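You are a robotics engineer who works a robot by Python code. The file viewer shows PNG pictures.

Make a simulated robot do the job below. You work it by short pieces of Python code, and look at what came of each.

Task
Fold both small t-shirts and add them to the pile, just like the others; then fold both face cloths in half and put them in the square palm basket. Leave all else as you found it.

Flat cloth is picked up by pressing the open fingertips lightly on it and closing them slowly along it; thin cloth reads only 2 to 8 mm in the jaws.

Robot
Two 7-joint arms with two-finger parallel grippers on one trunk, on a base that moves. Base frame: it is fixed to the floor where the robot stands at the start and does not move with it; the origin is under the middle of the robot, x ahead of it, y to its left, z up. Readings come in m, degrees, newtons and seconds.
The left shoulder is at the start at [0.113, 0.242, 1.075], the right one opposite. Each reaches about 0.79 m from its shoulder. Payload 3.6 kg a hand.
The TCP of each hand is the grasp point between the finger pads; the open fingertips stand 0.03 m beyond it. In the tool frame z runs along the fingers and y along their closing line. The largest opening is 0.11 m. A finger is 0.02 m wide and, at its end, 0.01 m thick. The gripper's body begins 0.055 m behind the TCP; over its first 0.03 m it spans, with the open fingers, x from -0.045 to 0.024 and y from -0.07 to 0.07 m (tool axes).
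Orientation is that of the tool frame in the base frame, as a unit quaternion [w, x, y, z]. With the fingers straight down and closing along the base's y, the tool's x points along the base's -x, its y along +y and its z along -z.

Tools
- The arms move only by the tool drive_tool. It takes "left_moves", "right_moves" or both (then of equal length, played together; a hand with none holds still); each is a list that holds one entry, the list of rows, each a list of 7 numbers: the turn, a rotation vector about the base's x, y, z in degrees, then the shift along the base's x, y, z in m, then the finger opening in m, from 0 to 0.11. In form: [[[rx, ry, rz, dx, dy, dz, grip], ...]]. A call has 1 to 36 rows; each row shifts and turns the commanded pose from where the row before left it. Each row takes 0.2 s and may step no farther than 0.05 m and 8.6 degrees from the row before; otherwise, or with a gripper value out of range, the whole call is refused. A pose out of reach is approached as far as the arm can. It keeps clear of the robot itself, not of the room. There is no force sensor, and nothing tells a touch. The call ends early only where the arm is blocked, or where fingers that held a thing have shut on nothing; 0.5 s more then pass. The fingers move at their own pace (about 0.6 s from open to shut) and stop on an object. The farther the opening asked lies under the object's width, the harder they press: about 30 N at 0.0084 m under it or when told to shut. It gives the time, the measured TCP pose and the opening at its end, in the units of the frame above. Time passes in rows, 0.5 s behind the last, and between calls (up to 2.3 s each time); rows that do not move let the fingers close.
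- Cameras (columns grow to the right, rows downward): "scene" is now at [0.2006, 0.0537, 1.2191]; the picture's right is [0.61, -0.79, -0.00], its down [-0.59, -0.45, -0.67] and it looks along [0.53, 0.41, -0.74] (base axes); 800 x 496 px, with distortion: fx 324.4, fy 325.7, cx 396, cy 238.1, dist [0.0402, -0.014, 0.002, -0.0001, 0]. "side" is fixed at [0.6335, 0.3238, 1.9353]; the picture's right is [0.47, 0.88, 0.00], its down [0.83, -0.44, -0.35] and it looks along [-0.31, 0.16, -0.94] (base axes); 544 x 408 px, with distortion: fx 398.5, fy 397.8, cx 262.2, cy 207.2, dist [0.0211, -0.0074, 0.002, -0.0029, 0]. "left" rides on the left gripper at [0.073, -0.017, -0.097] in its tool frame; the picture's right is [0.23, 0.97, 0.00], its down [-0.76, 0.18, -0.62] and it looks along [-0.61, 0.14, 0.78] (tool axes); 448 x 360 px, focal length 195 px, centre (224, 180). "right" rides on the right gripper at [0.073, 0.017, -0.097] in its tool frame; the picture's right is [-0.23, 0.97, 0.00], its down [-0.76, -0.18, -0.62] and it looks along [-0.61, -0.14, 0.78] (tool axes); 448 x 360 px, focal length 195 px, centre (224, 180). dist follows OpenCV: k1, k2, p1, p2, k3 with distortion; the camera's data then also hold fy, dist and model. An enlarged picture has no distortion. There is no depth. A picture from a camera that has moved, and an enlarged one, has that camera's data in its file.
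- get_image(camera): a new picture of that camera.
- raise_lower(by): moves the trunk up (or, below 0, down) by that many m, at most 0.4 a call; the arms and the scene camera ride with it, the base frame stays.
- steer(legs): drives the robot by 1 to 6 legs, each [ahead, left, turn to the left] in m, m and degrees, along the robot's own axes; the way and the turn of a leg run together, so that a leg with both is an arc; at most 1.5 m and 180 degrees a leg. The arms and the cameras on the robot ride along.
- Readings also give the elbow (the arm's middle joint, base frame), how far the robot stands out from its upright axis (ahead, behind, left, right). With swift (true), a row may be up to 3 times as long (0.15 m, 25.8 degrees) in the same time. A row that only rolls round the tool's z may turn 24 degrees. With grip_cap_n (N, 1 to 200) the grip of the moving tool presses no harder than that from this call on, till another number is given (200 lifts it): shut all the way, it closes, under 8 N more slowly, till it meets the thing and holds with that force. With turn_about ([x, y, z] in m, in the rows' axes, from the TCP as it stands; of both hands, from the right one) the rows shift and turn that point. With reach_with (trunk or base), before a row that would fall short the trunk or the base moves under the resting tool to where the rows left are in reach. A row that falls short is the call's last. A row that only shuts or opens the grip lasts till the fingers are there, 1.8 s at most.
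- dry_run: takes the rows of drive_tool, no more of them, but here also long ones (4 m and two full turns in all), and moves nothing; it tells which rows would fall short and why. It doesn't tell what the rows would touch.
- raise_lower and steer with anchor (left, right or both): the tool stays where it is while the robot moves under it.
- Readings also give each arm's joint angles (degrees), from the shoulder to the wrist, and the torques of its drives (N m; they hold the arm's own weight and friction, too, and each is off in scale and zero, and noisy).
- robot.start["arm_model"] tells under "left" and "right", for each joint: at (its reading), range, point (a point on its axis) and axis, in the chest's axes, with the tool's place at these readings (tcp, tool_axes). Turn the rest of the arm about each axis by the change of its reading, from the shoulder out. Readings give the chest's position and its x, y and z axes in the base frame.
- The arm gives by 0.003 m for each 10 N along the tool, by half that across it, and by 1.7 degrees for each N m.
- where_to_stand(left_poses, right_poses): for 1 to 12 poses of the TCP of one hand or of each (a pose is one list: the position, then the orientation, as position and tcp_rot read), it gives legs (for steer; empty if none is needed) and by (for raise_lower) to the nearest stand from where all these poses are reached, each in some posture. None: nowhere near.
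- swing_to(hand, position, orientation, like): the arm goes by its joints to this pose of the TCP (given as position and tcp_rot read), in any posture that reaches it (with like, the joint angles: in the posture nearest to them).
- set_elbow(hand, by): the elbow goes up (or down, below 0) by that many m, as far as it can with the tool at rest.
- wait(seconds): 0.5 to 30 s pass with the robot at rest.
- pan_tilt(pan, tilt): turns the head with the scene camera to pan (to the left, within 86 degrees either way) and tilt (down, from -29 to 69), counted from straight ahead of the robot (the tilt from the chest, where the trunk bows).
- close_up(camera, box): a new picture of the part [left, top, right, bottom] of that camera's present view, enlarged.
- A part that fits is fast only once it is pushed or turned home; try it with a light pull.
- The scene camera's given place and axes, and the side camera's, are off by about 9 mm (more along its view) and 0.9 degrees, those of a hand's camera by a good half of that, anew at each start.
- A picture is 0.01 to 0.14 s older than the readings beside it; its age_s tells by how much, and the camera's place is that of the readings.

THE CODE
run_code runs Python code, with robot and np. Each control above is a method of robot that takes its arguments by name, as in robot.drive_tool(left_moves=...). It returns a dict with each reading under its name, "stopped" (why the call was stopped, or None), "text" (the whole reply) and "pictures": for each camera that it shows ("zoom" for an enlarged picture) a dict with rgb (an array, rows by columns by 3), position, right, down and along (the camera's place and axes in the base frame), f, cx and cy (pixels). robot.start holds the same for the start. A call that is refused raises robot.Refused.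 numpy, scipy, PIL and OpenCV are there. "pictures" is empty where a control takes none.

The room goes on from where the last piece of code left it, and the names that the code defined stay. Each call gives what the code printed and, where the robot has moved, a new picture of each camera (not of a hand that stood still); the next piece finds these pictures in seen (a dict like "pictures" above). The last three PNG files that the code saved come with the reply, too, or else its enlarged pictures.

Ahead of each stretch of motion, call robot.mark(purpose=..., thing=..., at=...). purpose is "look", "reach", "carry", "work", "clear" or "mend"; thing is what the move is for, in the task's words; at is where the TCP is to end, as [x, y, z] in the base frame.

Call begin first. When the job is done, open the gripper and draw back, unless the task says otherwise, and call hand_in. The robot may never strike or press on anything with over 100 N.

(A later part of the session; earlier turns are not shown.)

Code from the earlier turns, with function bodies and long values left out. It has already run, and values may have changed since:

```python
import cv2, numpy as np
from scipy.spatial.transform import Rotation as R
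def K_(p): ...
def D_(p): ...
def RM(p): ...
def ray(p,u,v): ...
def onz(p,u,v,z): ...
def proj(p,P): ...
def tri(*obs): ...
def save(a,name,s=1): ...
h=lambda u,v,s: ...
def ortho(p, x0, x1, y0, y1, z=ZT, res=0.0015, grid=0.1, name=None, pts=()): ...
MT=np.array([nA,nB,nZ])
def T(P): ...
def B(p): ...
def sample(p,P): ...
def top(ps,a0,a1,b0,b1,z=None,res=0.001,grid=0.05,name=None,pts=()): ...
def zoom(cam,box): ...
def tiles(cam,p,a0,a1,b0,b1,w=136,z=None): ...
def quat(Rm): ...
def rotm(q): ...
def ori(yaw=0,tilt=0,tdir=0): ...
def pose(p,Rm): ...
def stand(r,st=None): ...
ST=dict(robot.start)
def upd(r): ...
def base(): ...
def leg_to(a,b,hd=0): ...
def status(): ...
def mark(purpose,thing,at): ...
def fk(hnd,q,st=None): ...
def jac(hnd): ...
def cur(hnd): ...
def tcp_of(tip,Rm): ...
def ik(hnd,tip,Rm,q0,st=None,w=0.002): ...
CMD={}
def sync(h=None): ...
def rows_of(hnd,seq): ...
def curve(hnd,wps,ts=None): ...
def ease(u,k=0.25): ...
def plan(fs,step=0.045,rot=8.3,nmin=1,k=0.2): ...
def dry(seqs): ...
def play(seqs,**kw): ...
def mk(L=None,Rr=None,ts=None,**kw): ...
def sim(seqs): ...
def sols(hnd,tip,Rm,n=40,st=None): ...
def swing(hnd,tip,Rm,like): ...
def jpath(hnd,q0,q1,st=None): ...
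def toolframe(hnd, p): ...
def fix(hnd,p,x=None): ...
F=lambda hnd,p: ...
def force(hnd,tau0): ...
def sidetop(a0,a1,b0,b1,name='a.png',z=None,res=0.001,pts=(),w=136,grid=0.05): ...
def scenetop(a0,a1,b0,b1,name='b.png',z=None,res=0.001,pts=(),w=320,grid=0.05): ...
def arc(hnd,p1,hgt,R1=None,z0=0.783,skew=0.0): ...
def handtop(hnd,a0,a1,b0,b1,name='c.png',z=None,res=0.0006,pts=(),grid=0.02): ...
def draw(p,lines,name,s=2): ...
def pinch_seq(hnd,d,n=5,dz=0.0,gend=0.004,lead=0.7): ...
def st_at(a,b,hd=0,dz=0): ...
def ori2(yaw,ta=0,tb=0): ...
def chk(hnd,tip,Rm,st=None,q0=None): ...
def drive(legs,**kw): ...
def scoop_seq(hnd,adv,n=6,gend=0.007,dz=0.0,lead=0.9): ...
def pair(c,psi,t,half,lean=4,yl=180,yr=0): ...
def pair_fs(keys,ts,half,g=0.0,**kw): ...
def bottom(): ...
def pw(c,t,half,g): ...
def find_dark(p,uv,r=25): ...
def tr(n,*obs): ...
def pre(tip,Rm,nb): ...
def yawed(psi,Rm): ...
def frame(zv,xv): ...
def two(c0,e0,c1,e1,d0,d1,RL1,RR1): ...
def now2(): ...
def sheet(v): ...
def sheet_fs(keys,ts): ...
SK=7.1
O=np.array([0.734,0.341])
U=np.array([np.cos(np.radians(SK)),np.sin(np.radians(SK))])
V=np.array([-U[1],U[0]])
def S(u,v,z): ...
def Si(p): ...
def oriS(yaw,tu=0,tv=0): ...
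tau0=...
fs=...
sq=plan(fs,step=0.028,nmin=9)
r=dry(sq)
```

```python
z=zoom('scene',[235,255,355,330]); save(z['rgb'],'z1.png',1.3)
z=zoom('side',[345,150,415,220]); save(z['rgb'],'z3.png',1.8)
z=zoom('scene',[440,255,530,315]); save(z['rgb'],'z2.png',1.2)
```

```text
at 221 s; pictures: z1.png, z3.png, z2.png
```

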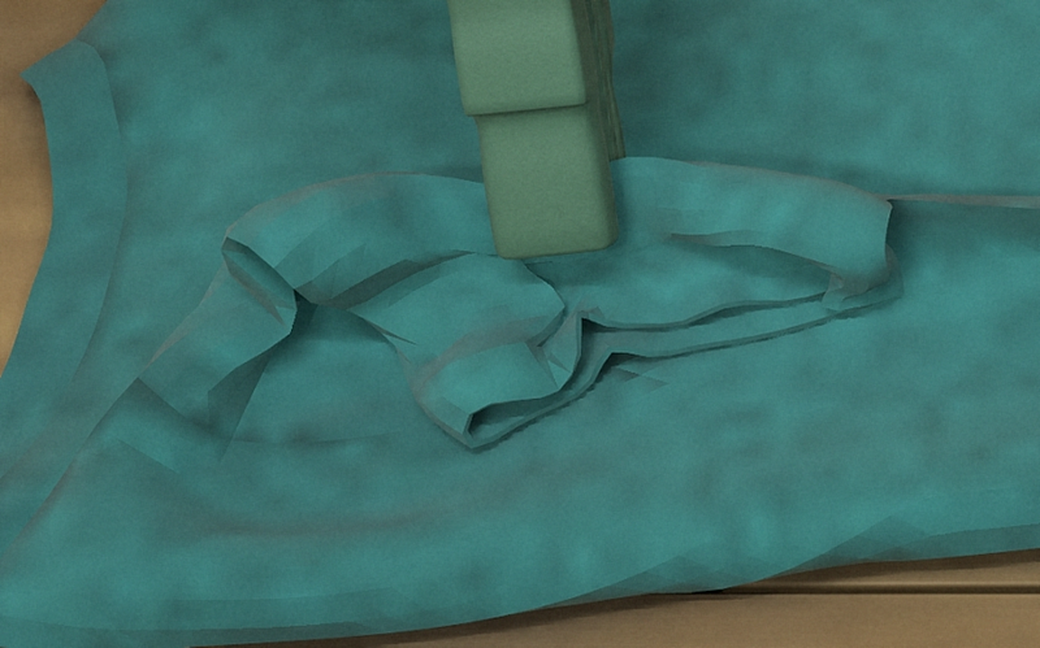

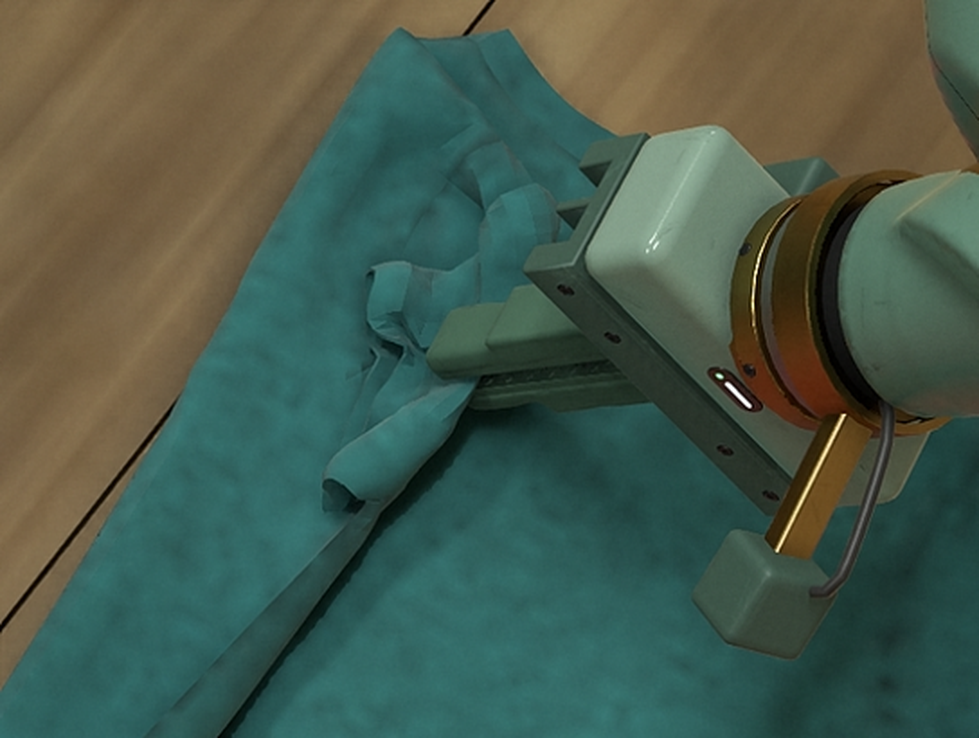

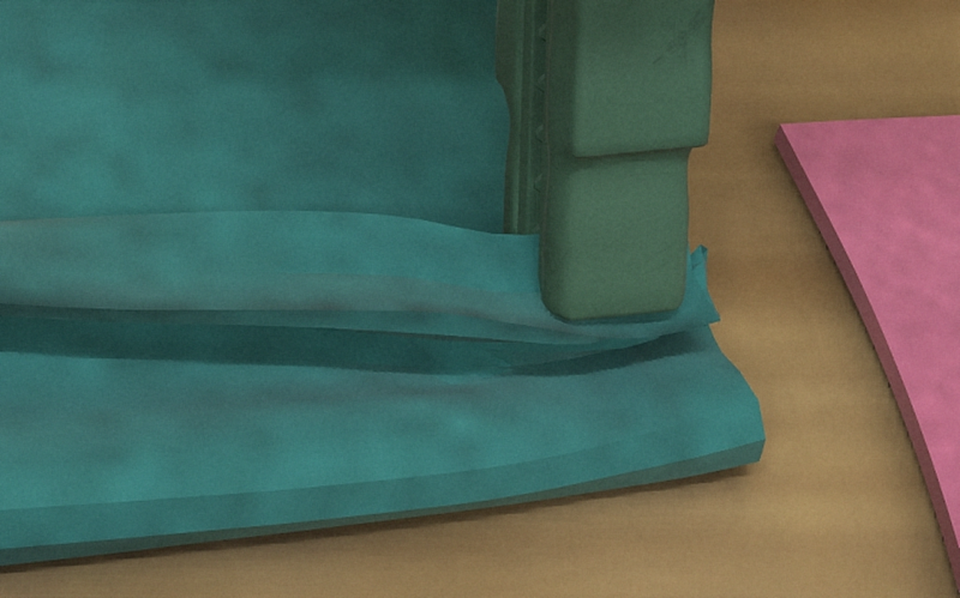

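```python
def release_seq(hh,g1=0.02,back=0.03):
    p,Rm,g=CMD[hh]; p=np.array(p); M=MT@Rm; y=M[:,1]; y=y if y[2]>0 else -y; z=M[:,2]
    return [(p+y*0.002,Rm,0.013),(p+y*(g1-0.004)/2*0.6,Rm,g1),(p+y*(g1-0.004)/2*0.6-z*back/2,Rm,g1),(p+y*(g1-0.004)/2*0.6-z*back,Rm,g1)]
def chain(*parts):
    """parts: callables that give seqs; CMD is advanced between them"""
    sv={k:list(v) for k,v in CMD.items()}; out={}
    for f in parts:
        s=f(); n=max(len(v) for v in s.values()); n0=max([len(v) for v in out.values()],default=0)
        for hh in set(s)|set(out):
            if hh not in out: out[hh]=[tuple(sv[hh])]*n0
            seg=list(s.get(hh,[])); last=seg[-1] if seg else tuple(CMD[hh])
            out[hh]=out[hh]+seg+[last]*(n-len(seg)); CMD[hh]=list(last)
    CMD.update(sv); return out
sq=chain(lambda:{hh:release_seq(hh) for hh in ('left','right')},
   lambda:mk(L=[(S(-0.04,0.325,0.835),oriS(90,-14),0.012),(S(-0.069,0.322,0.812),oriS(90,-3),0.0),(S(-0.071,0.322,0.7905),oriS(90,0),0.0)],
             Rr=[(S(-0.02,0.022,0.835),oriS(90,-20),0.024),(S(0.02,0.022,0.838),oriS(90,-10),0.028),(S(0.04,0.022,0.838),oriS(90,-5),0.028)],ts=[1,2,3],step=0.03))
r=dry(sq)
if 'every row' in r['text']:
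    mark('clear','teal t-shirt near side',S(-0.071,0.322,0.82)); play(sq)
    z=zoom('scene',[235,255,355,340]); save(z['rgb'],'z1.png',1.2)
    z=zoom('side',[345,150,415,220]); save(z['rgb'],'z3.png',1.6)
    save(robot.get_image(camera='left')['pictures']['left']['rgb'],'l.png',2)
```

```text
12 rows: every row is in reach
right cmd [0.771  0.3678 0.838 ] is [0.771  0.3668 0.8375] gap 0.0274 tau [23.1, -0.74, 5.82, -0.54]
left cmd [0.6237 0.6518 0.7905] is [0.6245 0.6527 0.7903] gap 0.0 tau [14.32, 0.48, 7.2, 0.17]
at 224 s; pictures: scene, right, left, side, z1.png, z3.png, l.png
```

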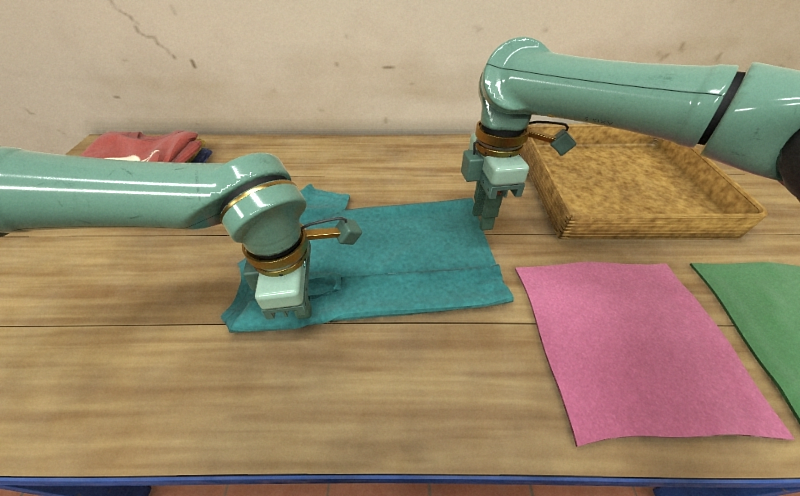

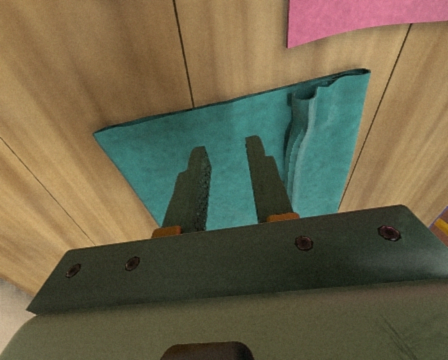

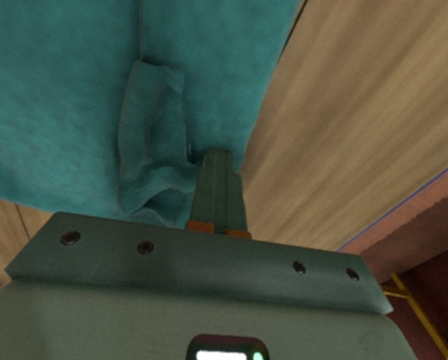

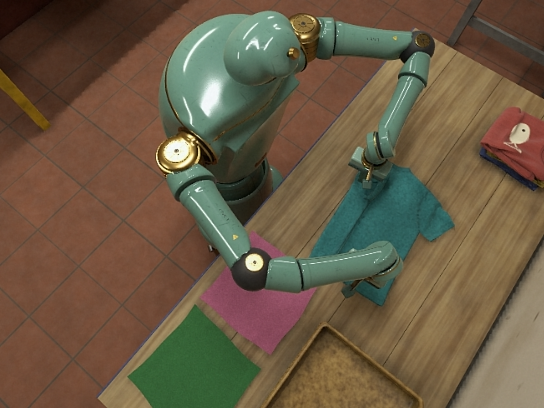

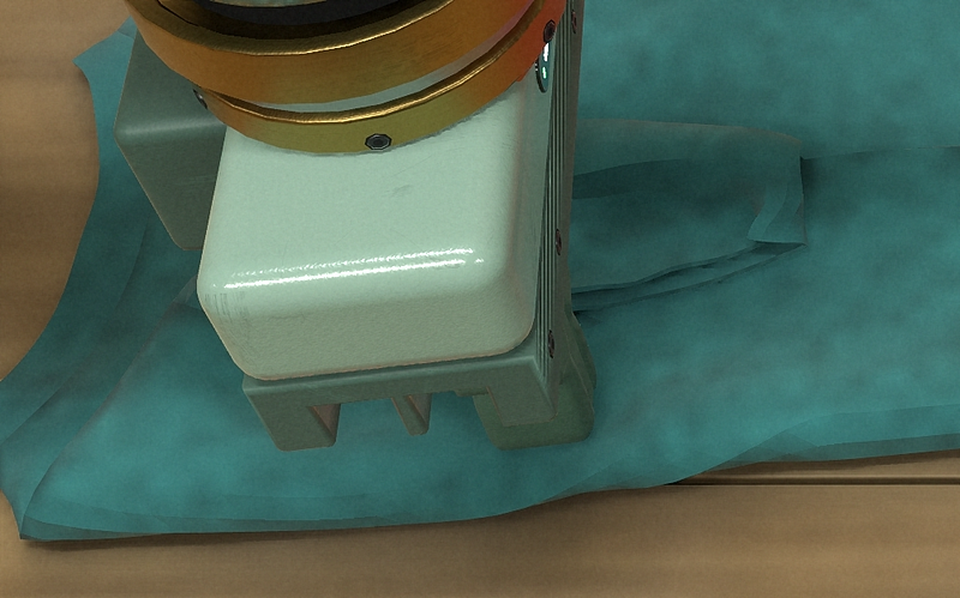

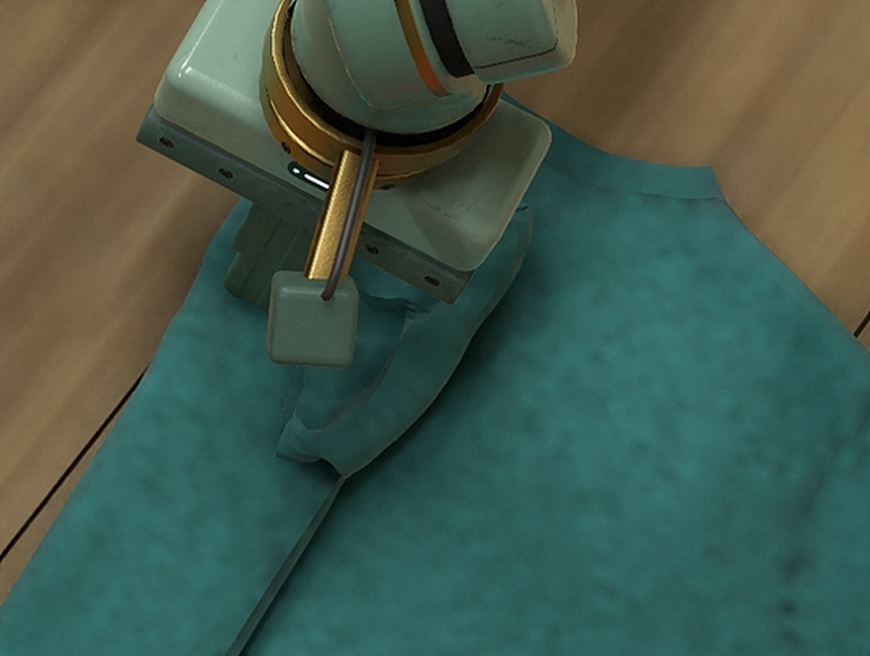

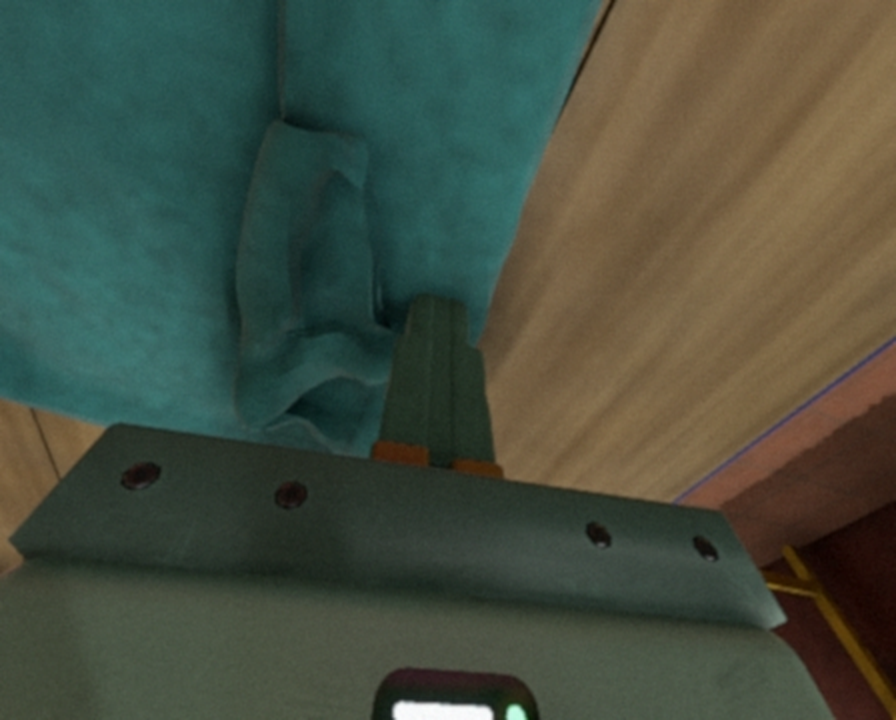

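```python
mark('work','teal t-shirt near sleeve',S(0.075,0.325,0.82))
sq=mk(L=[(S(-0.03,0.323,0.7895),oriS(90),0.0),(S(0.03,0.324,0.7895),oriS(90),0.0),(S(0.08,0.325,0.7895),oriS(90),0.0),(S(0.115,0.32,0.825),oriS(90),0.0)],ts=[1,2.3,3.4,4.4],step=0.022)
r=dry(sq)
if 'every row' in r['text']:
    play(sq)
    z=zoom('scene',[215,175,375,340]); save(z['rgb'],'z1.png',1.2)
    scenetop(0.55,0.97,0.28,0.83,'b.png',res=0.0007)
```

```text
12 rows: every row is in reach
left cmd [0.8086 0.6728 0.825 ] is [0.8093 0.6734 0.8248] gap 0.0 tau [19.33, -0.12, 6.57, -1.35]
at 227 s; pictures: scene, left, side, z1.png, b.png
```

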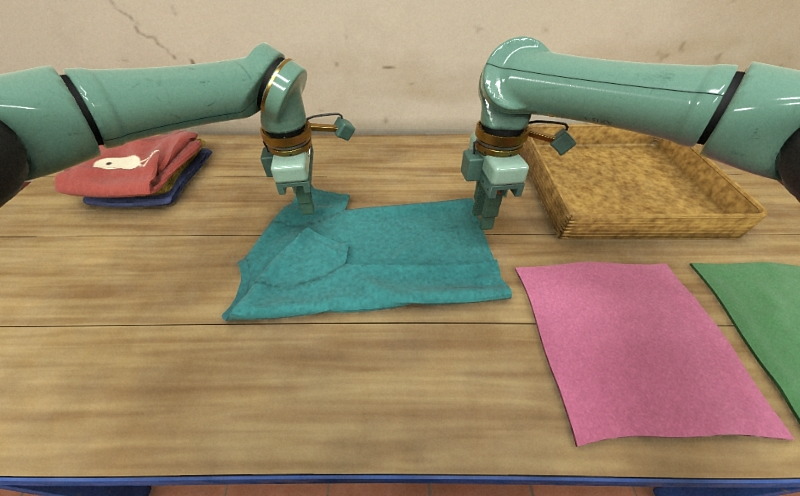

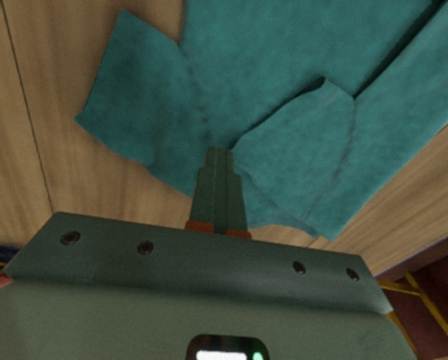

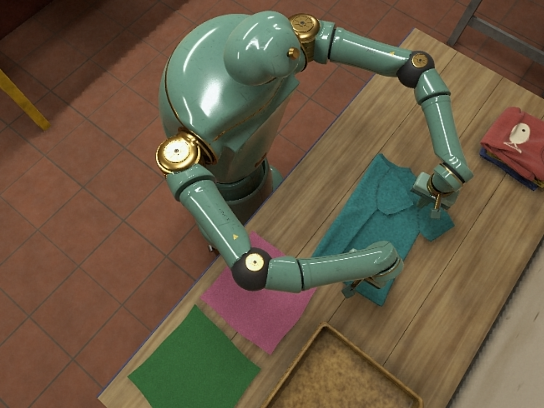

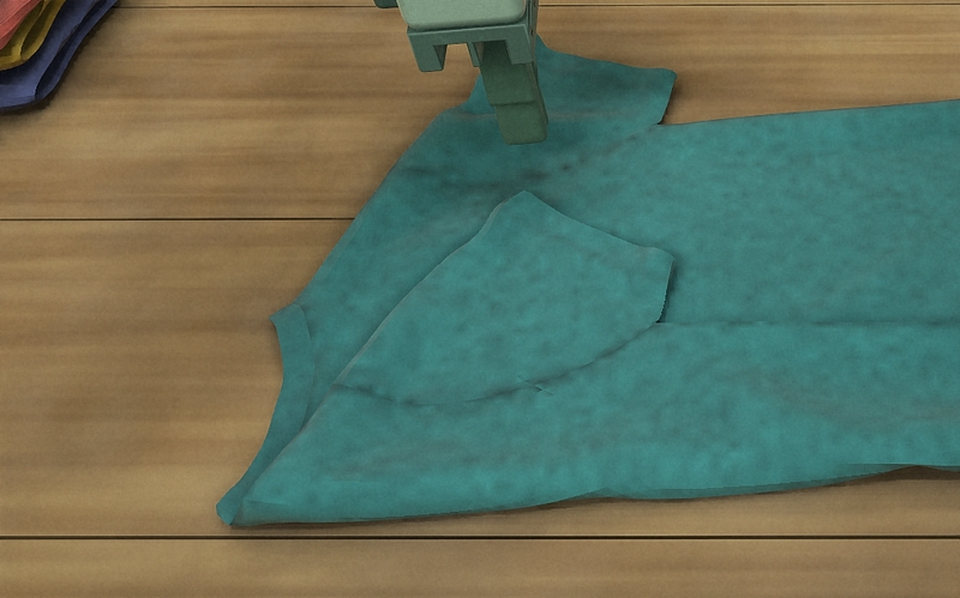

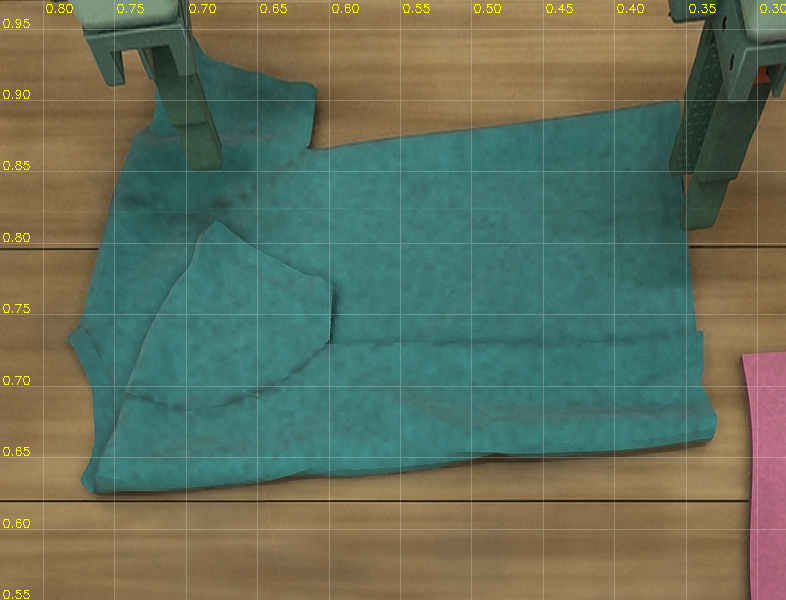

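```python
sidetop(0.55,0.97,0.28,0.83,'a.png',res=0.0007)
for bb in [(0.232,0.555,0),(0.232,0.57,0)]:
    st=st_at(*bb); print(bb)
    chk('left',S(0.16,0.32,0.78).round(3),oriS(90),st); chk('left',np.array([0.897,0.675,0.78]),oriS(90),st); chk('left',S(-0.04,0.33,0.80).round(3),oriS(90,25),st)
    chk('right',S(-0.02,0.33,0.785).round(3),oriS(90),st); chk('right',S(-0.062,0.33,0.785).round(3),oriS(90),st); chk('right',np.array([0.872,0.378,0.78]),oriS(90),st)
```

```text
(0.232, 0.555, 0)
left [0.853 0.678 0.78 ] [ 104.   18. -103.   68. -113.   92.  -61.] err 0.0 elbow [0.65 0.87 1.06]
left [0.897 0.675 0.78 ] [ 102.    9. -103.   47. -110.   93.  -74.] err 0.0 elbow [0.65 0.82 1.06]
left [0.654 0.664 0.8  ] [ 103.   29. -107.  137. -162.  111.   -8.] err 0.0 elbow [0.63 0.93 1.06]
right [0.673 0.666 0.785] [ 105.   -8. -104.   84.  119.  -91.   21.] err 0.0 elbow [0.65 0.39 1.07]
right [0.632 0.661 0.785] [ 106.   -7. -104.   93.  117.  -90.   29.] err 0.0 elbow [0.65 0.38 1.08]
right [0.872 0.378 0.78 ] [101.  24. -98.  64. 120. -95. -28.] err 0.0 elbow [0.64 0.22 1.05]
(0.232, 0.57, 0)
left [0.853 0.678 0.78 ] [ 103.   16. -103.   66. -113.   92.  -61.] err 0.0 elbow [0.65 0.87 1.06]
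left [0.897 0.675 0.78 ] [ 102.    7. -103.   44. -110.   94.  -74.] err 0.0 elbow [0.65 0.82 1.05]
left [0.654 0.664 0.8  ] [ 103.   26. -106.  135. -162.  112.   -7.] err 0.0 elbow [0.63 0.93 1.06]
right [0.673 0.666 0.785] [ 105.   -5. -104.   87.  118.  -91.   21.] err 0.0 elbow [0.65 0.39 1.07]
right [0.632 0.661 0.785] [ 106.   -4. -104.   96.  116.  -90.   30.] err 0.0 elbow [0.65 0.38 1.08]
right [0.872 0.378 0.78 ] [101.  26. -98.  65. 120. -95. -29.] err 0.0 elbow [0.63 0.22 1.05]
at 227 s; pictures: a.png
```

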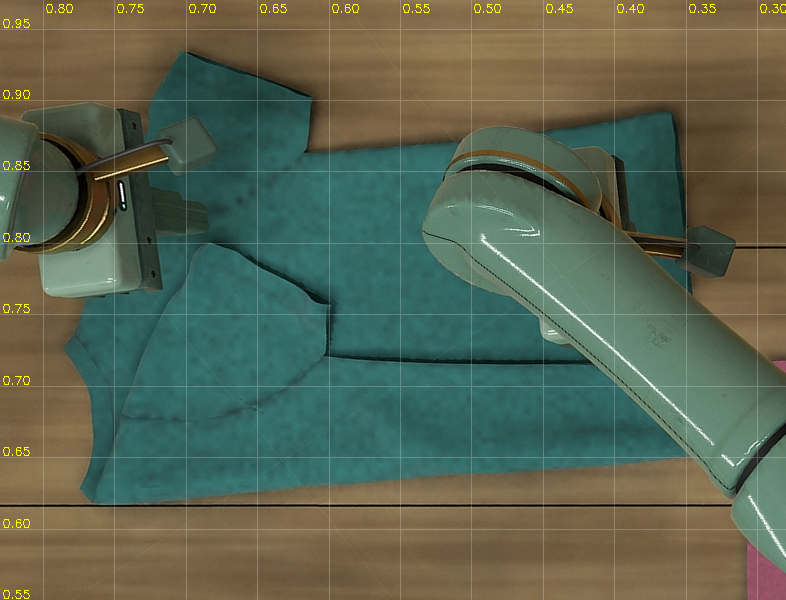

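```python
mark('mend','teal t-shirt near fold',S(-0.02,0.33,0.82))
r=drive([leg_to(0.232,0.55,0)]); 
print(CMD['left'][0],CMD['right'][0])
sq=mk(L=[(S(0.165,0.335,0.815),oriS(90),0.0),(S(0.158,0.32,0.797),oriS(90),0.0)],
      Rr=[(S(0.02,0.22,0.84),oriS(90),0.01),(S(-0.02,0.33,0.80),oriS(90),0.0)],ts=[1.3,2],step=0.04,nmin=8)
sim(sq); r=dry(sq)
if 'every row' in r['text']:
    play(sq); tau0={hh:list(ST[hh+'_joint torques']) for hh in ('left','right')}
```

```text
base [ 0.2323  0.5555 -0.1   ]
[0.8673 0.7128 0.8251] [0.8291 0.4062 0.8382]
left 3 [ 108.   22. -103.   68. -111.   96.  -67.] 0.0 elbow [0.64 0.89 1.09]
left 7 [ 107.   21. -103.   70. -112.   95.  -64.] 0.0 elbow [0.64 0.88 1.08]
left 11 [ 106.   20. -103.   69. -113.   93.  -62.] 0.0 elbow [0.64 0.87 1.07]
right 3 [ 110.   20. -101.   85.  129. -100.   -3.] 0.0 elbow [0.64 0.23 1.1 ]
right 7 [ 112.    7. -102.   91.  125.  -95.   14.] 0.0 elbow [0.65 0.3  1.11]
right 11 [ 108.   -9. -103.   83.  122.  -91.   20.] 0.0 elbow [0.64 0.39 1.08]
12 rows: every row is in reach
left cmd [0.8512 0.6781 0.797 ] is [0.8517 0.6789 0.797 ] gap 0.0 tau [19.19, 0.96, 6.7, -0.75]
right cmd [0.6734 0.666  0.8   ] is [0.6735 0.6666 0.7998] gap 0.0 tau [19.18, 1.08, 6.21, -0.06]
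at 231 s; pictures: scene, right, left, side
```

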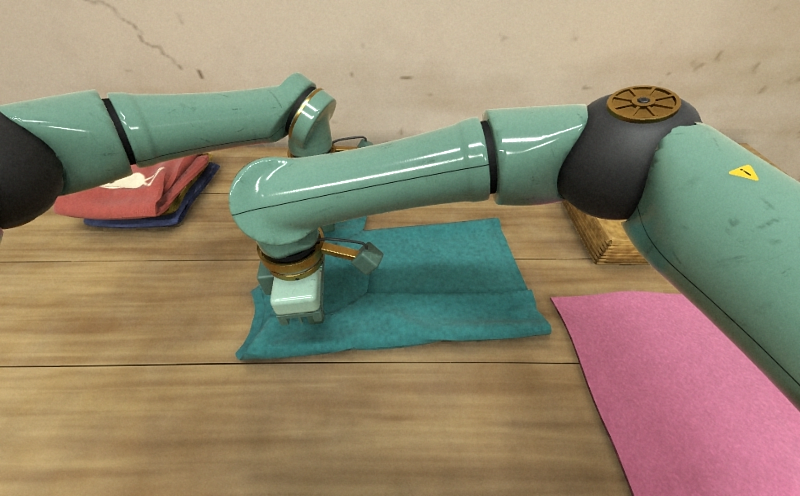

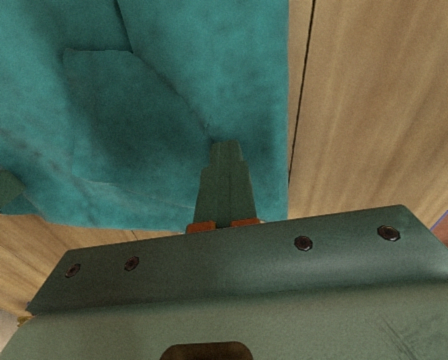

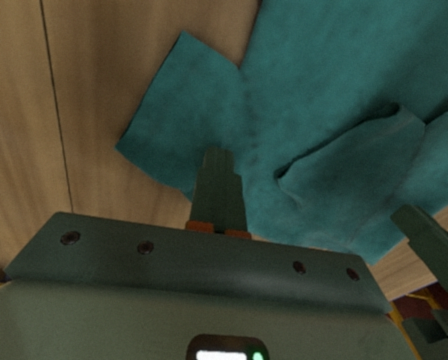

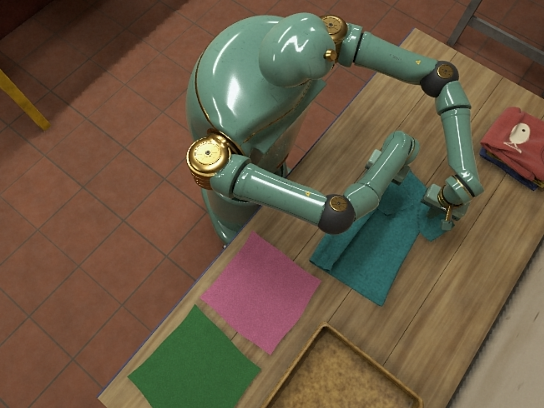

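```python
sq=mk(L=[(S(0.158,0.32,0.7785),oriS(90),0.0)],Rr=[(S(-0.02,0.33,0.7845),oriS(90),0.0)],step=0.01)
play(sq); print([force(hh,tau0[hh]).round(1) for hh in ('left','right')])
handtop('right',0.56,0.88,0.52,0.80,'c.png',z=0.785,res=0.0005)
```

```text
left cmd [0.8512 0.6781 0.7785] is [0.8521 0.6788 0.7822] gap 0.0 tau [14.08, -0.02, 4.78, 0.17]
right cmd [0.6734 0.666  0.7845] is [0.6732 0.6671 0.785 ] gap 0.0 tau [18.39, 0.24, 5.9, -0.04]
[array([0.9, 2. , 9.2]), array([-0.2, -2.5,  2.8])]
at 232 s; pictures: scene, right, left, side, c.png
```

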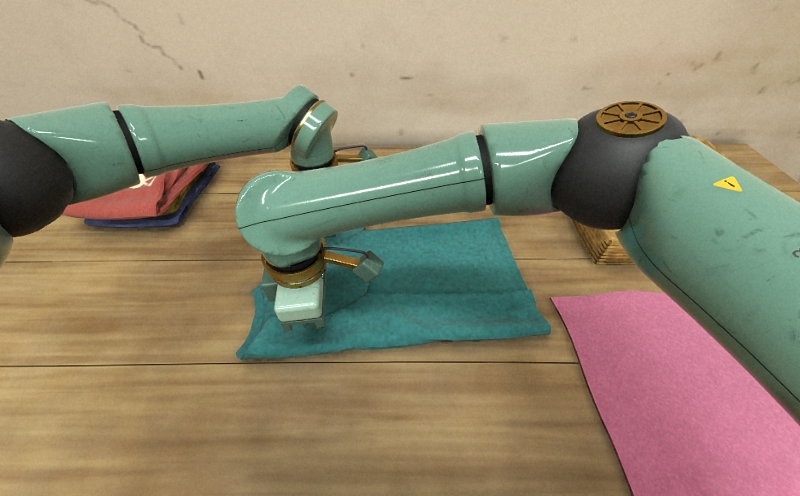

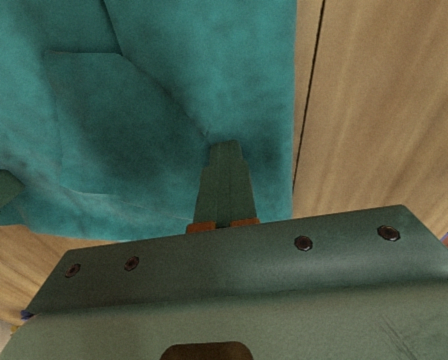

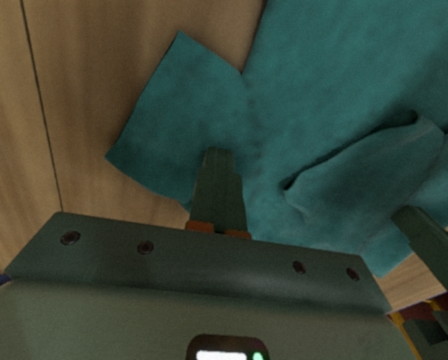

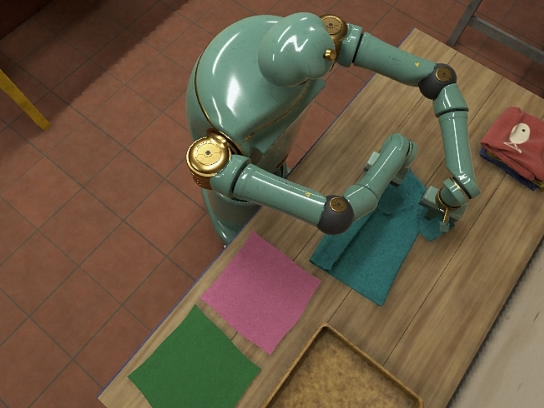

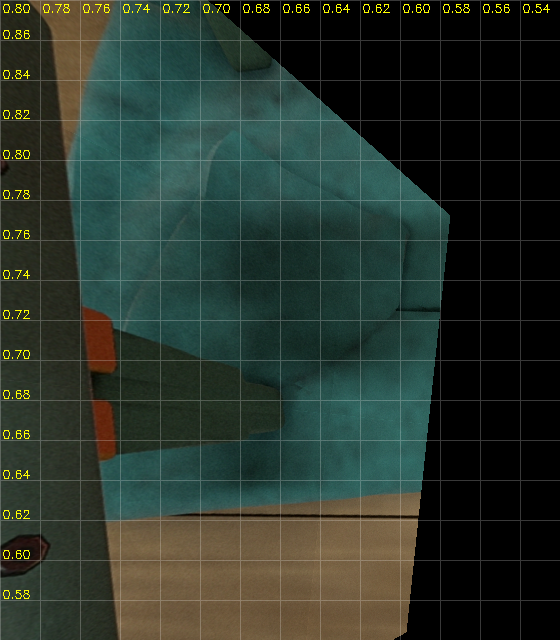

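```python
mark('mend','teal t-shirt near fold',S(-0.06,0.33,0.815))
sq=mk(Rr=[(S(-0.058,0.33,0.7843),oriS(90),0.0)],step=0.008)
play(sq); print([force(hh,tau0[hh]).round(1) for hh in ('left','right')], cur('left')[0])
handtop('right',0.56,0.88,0.52,0.80,'c.png',z=0.785,res=0.0005)
z=zoom('scene',[215,250,420,385]); save(z['rgb'],'z1.png',1.2)
```

```text
right cmd [0.6357 0.6613 0.7843] is [0.6361 0.6623 0.7848] gap 0.0 tau [16.78, -0.29, 6.08, -0.02]
[array([-1.5,  3.2, 11.2]), array([ 0.3, -5.5,  6.5])] [0.8521 0.6788 0.7822]
at 234 s; pictures: scene, right, side, c.png, z1.png
```

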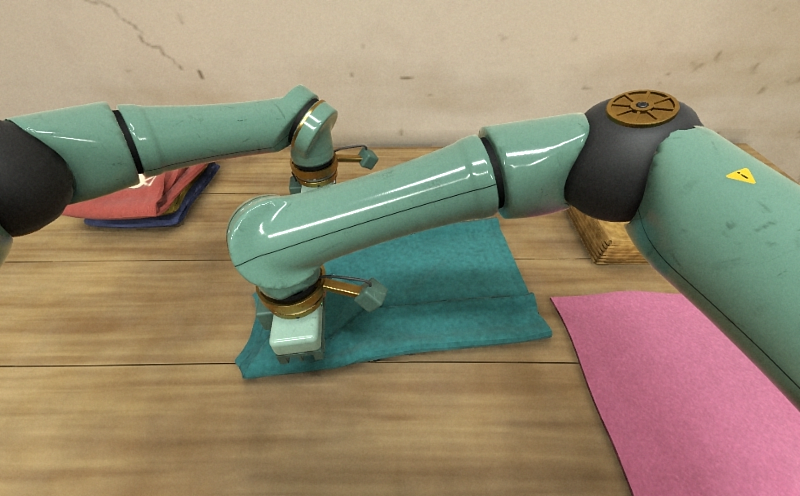

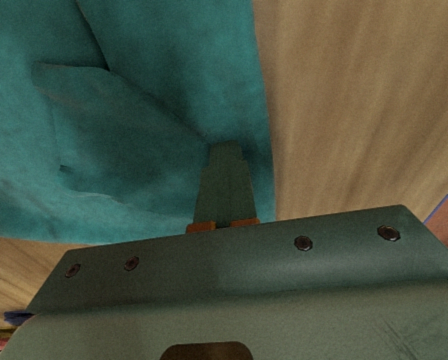

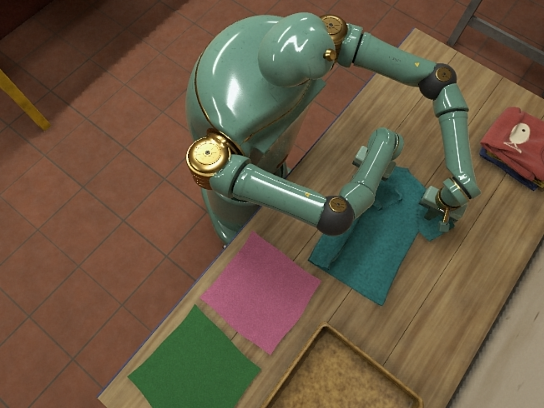

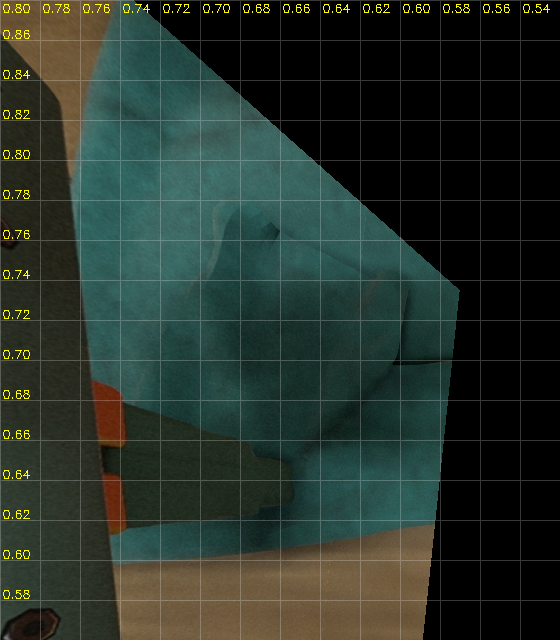

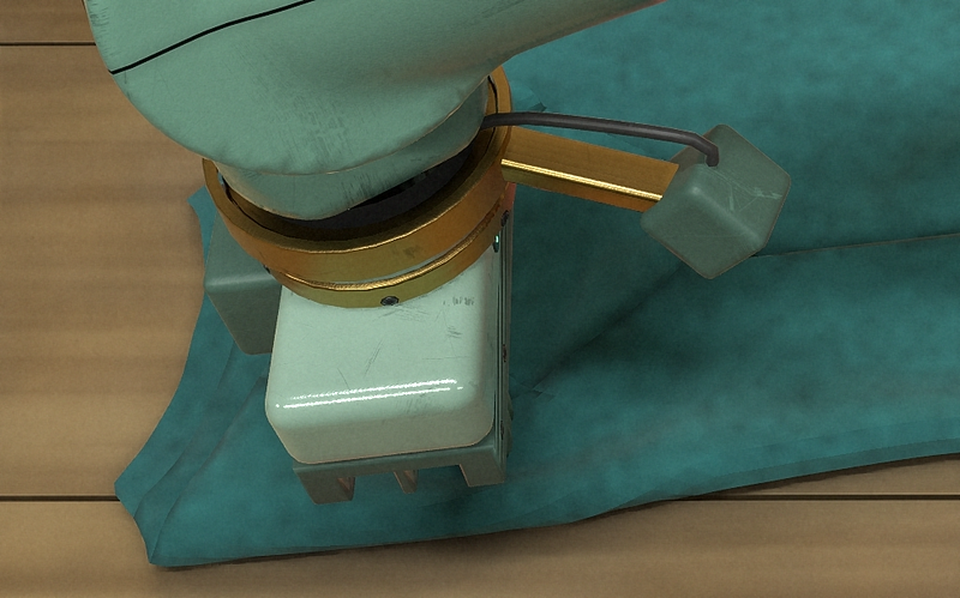

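```python
mark('reach','teal t-shirt far sleeve and hem',[0.895,0.675,0.83])
sq=mk(L=[(S(0.162,0.32,0.805),oriS(90),0.0),(S(0.188,0.315,0.815),oriS(90),0.028),([0.895,0.677,0.803],oriS(90),0.034)],
      Rr=[(S(-0.052,0.322,0.815),oriS(90),0.0),(S(0.07,0.13,0.84),oriS(90),0.022),(S(0.141,0.02,0.80),oriS(90),0.028)],ts=[0.6,1.9,3],step=0.045)
r=dry(sq)
def fing(hh):
    p,Rm=cur(hh)[:2]; y=(MT@Rm)[:,1]; g=ST[hh+'_finger_gap']; return [(p+y*g/2).round(4),(p-y*g/2).round(4),(p+y*(g/2+0.01)).round(4),(p-y*(g/2+0.01)).round(4)]
if 'every row' in r['text']:
    play(sq); tau0={hh:list(ST[hh+'_joint torques']) for hh in ('left','right')}
    handtop('left',0.80,0.98,0.58,0.76,'c.png',z=0.783,res=0.0003,pts=[q[:2] for q in fing('left')])
    handtop('right',0.79,0.94,0.31,0.46,'d.png',z=0.782,res=0.0003,pts=[q[:2] for q in fing('right')])
    print(fing('left'),fing('right')); sidetop(0.55,0.97,0.28,0.83,'a.png',res=0.0007)
```

```text
19 rows: every row is in reach
left cmd [0.895 0.677 0.803] is [0.8956 0.6774 0.8027] gap 0.0345 tau [19.96, 0.57, 5.71, -1.04]
right cmd [0.8714 0.3783 0.8   ] is [0.8722 0.3784 0.8002] gap 0.0266 tau [23.44, 0.45, 5.87, 0.13]
[array([0.8785, 0.6753, 0.8027]), array([0.9127, 0.6795, 0.8027]), array([0.8686, 0.6741, 0.8027]), array([0.9227, 0.6807, 0.8027])] [array([0.859 , 0.3768, 0.8002]), array([0.8854, 0.38  , 0.8002]), array([0.8491, 0.3756, 0.8002]), array([0.8953, 0.3812, 0.8002])]
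at 239 s; pictures: scene, right, left, side, c.png, d.png, a.png
```

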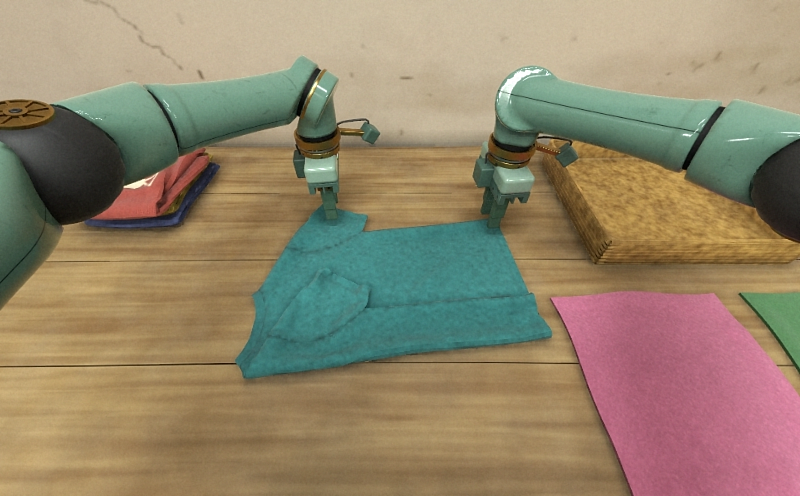

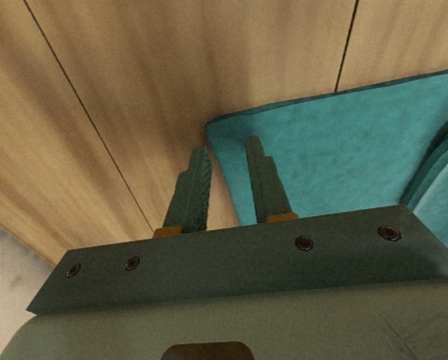

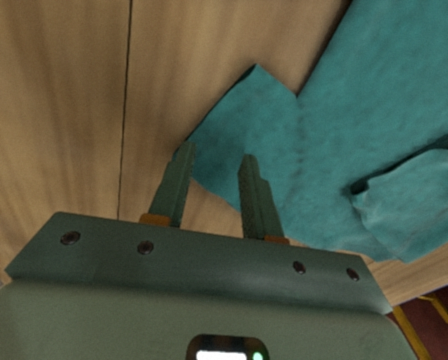

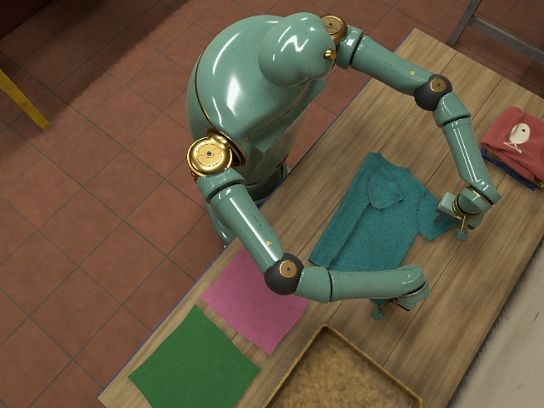

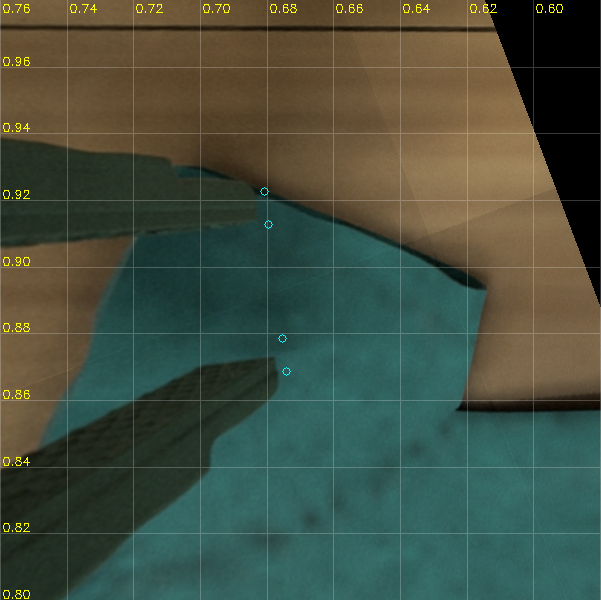

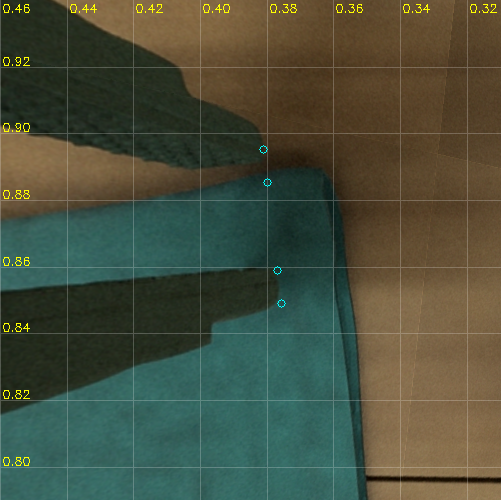

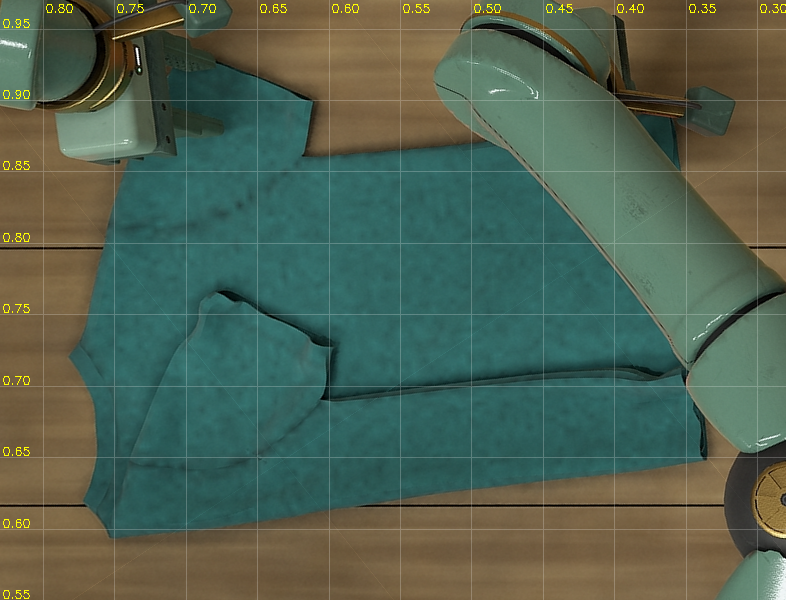

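```python
mark('reach','teal t-shirt far sleeve and hem',[0.88,0.68,0.81])
sq=mk(L=[([0.8945,0.680,0.7788],oriS(90),0.034)],Rr=[([0.8705,0.3785,0.779],oriS(90),0.028)],step=0.012)
play(sq); print([force(hh,tau0[hh]).round(1) for hh in ('left','right')])
sq={'left':pinch_seq('left',-U,gend=0.004,lead=0.8),'right':pinch_seq('right',-U,gend=0.004,lead=0.8)}
play(sq); print([force(hh,tau0[hh]).round(1) for hh in ('left','right')]); print(Si(CMD['left'][0]),Si(CMD['right'][0]))
for hh in ('left','right'): save(zoom(hh,[134,80,314,224])['rgb'],hh+'.png',1)
```

```text
left cmd [0.8945 0.68   0.7788] is [0.8948 0.68   0.7824] gap 0.0316 tau [15.8, 0.37, 3.8, -0.12]
right cmd [0.8705 0.3785 0.779 ] is [0.8709 0.3792 0.7829] gap 0.0264 tau [19.04, -1.11, 3.77, 0.26]
[array([ 4.1, -0.6,  5.8]), array([-4. , -3.2, 10.6])]
left cmd [0.8796 0.6781 0.7788] is [0.8805 0.6792 0.7823] gap 0.0032 tau [15.29, 0.41, 4.48, -0.72]
right cmd [0.8586 0.377  0.779 ] is [0.8594 0.378  0.7829] gap 0.004 tau [17.7, 0.21, 4.04, 0.39]
[array([-1.3,  1.1,  8.8]), array([-0.3, -1.2, 10.3])]
[0.1862 0.3166] [0.1281 0.0203]
at 242 s; pictures: scene, right, left, side, left.png, right.png
```

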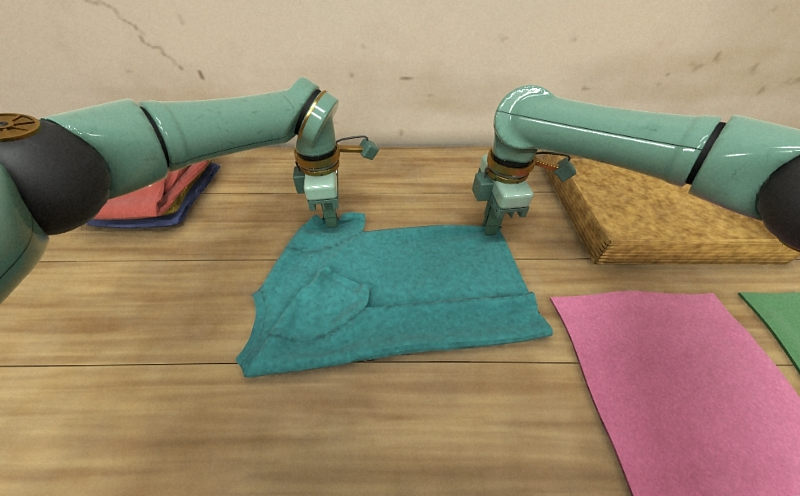

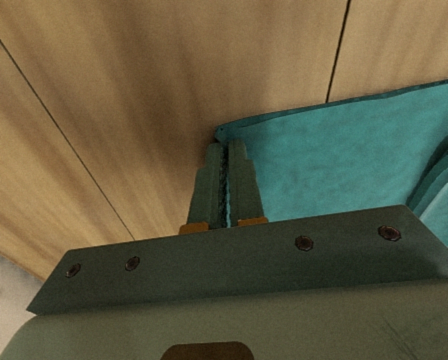

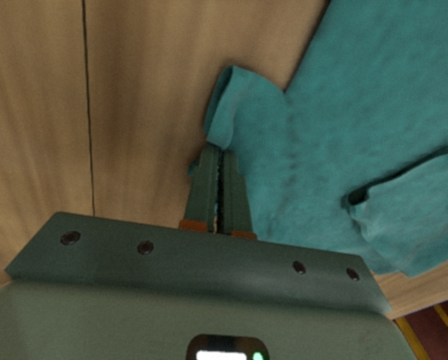

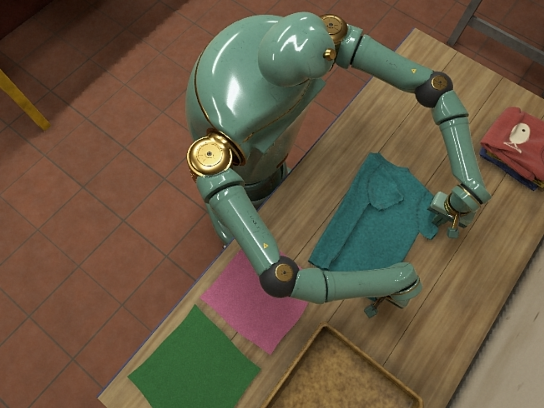

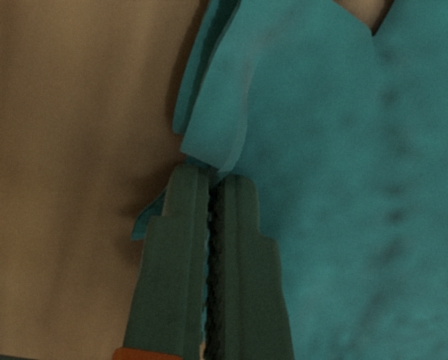

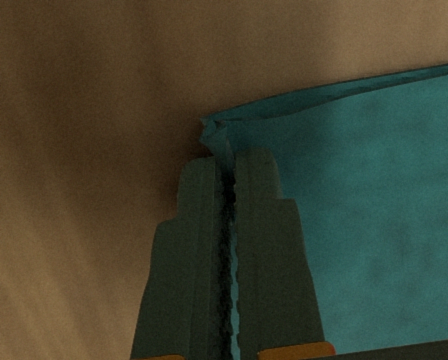

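```python
mark('work','teal t-shirt far side',S(0.018,0.317,0.83))
fs={'left':arc('left',S(0.017,0.3166,0.803),0.06,oriS(90,27)),'right':arc('right',S(0.068,0.0203,0.797),0.024,oriS(90,30))}
sq=plan(fs,step=0.03,nmin=9); r=dry(sq)
if 'every row' in r['text']:
    play(sq)
    sidetop(0.55,0.92,0.28,0.83,'a.png',res=0.0007)
    save(robot.get_image(camera='left')['pictures']['left']['rgb'],'l.png',2)
    save(robot.get_image(camera='right')['pictures']['right']['rgb'],'r.png',2)
```

```text
11 rows: every row is in reach
left cmd [0.7117 0.6573 0.803 ] is [0.7122 0.6578 0.8023] gap 0.0029 tau [13.65, 0.68, 6.64, 0.08]
right cmd [0.799  0.3695 0.797 ] is [0.7998 0.3699 0.7978] gap 0.0037 tau [17.6, 0.64, 6.09, 0.43]
at 245 s; pictures: scene, right, left, side, a.png, l.png, r.png
```

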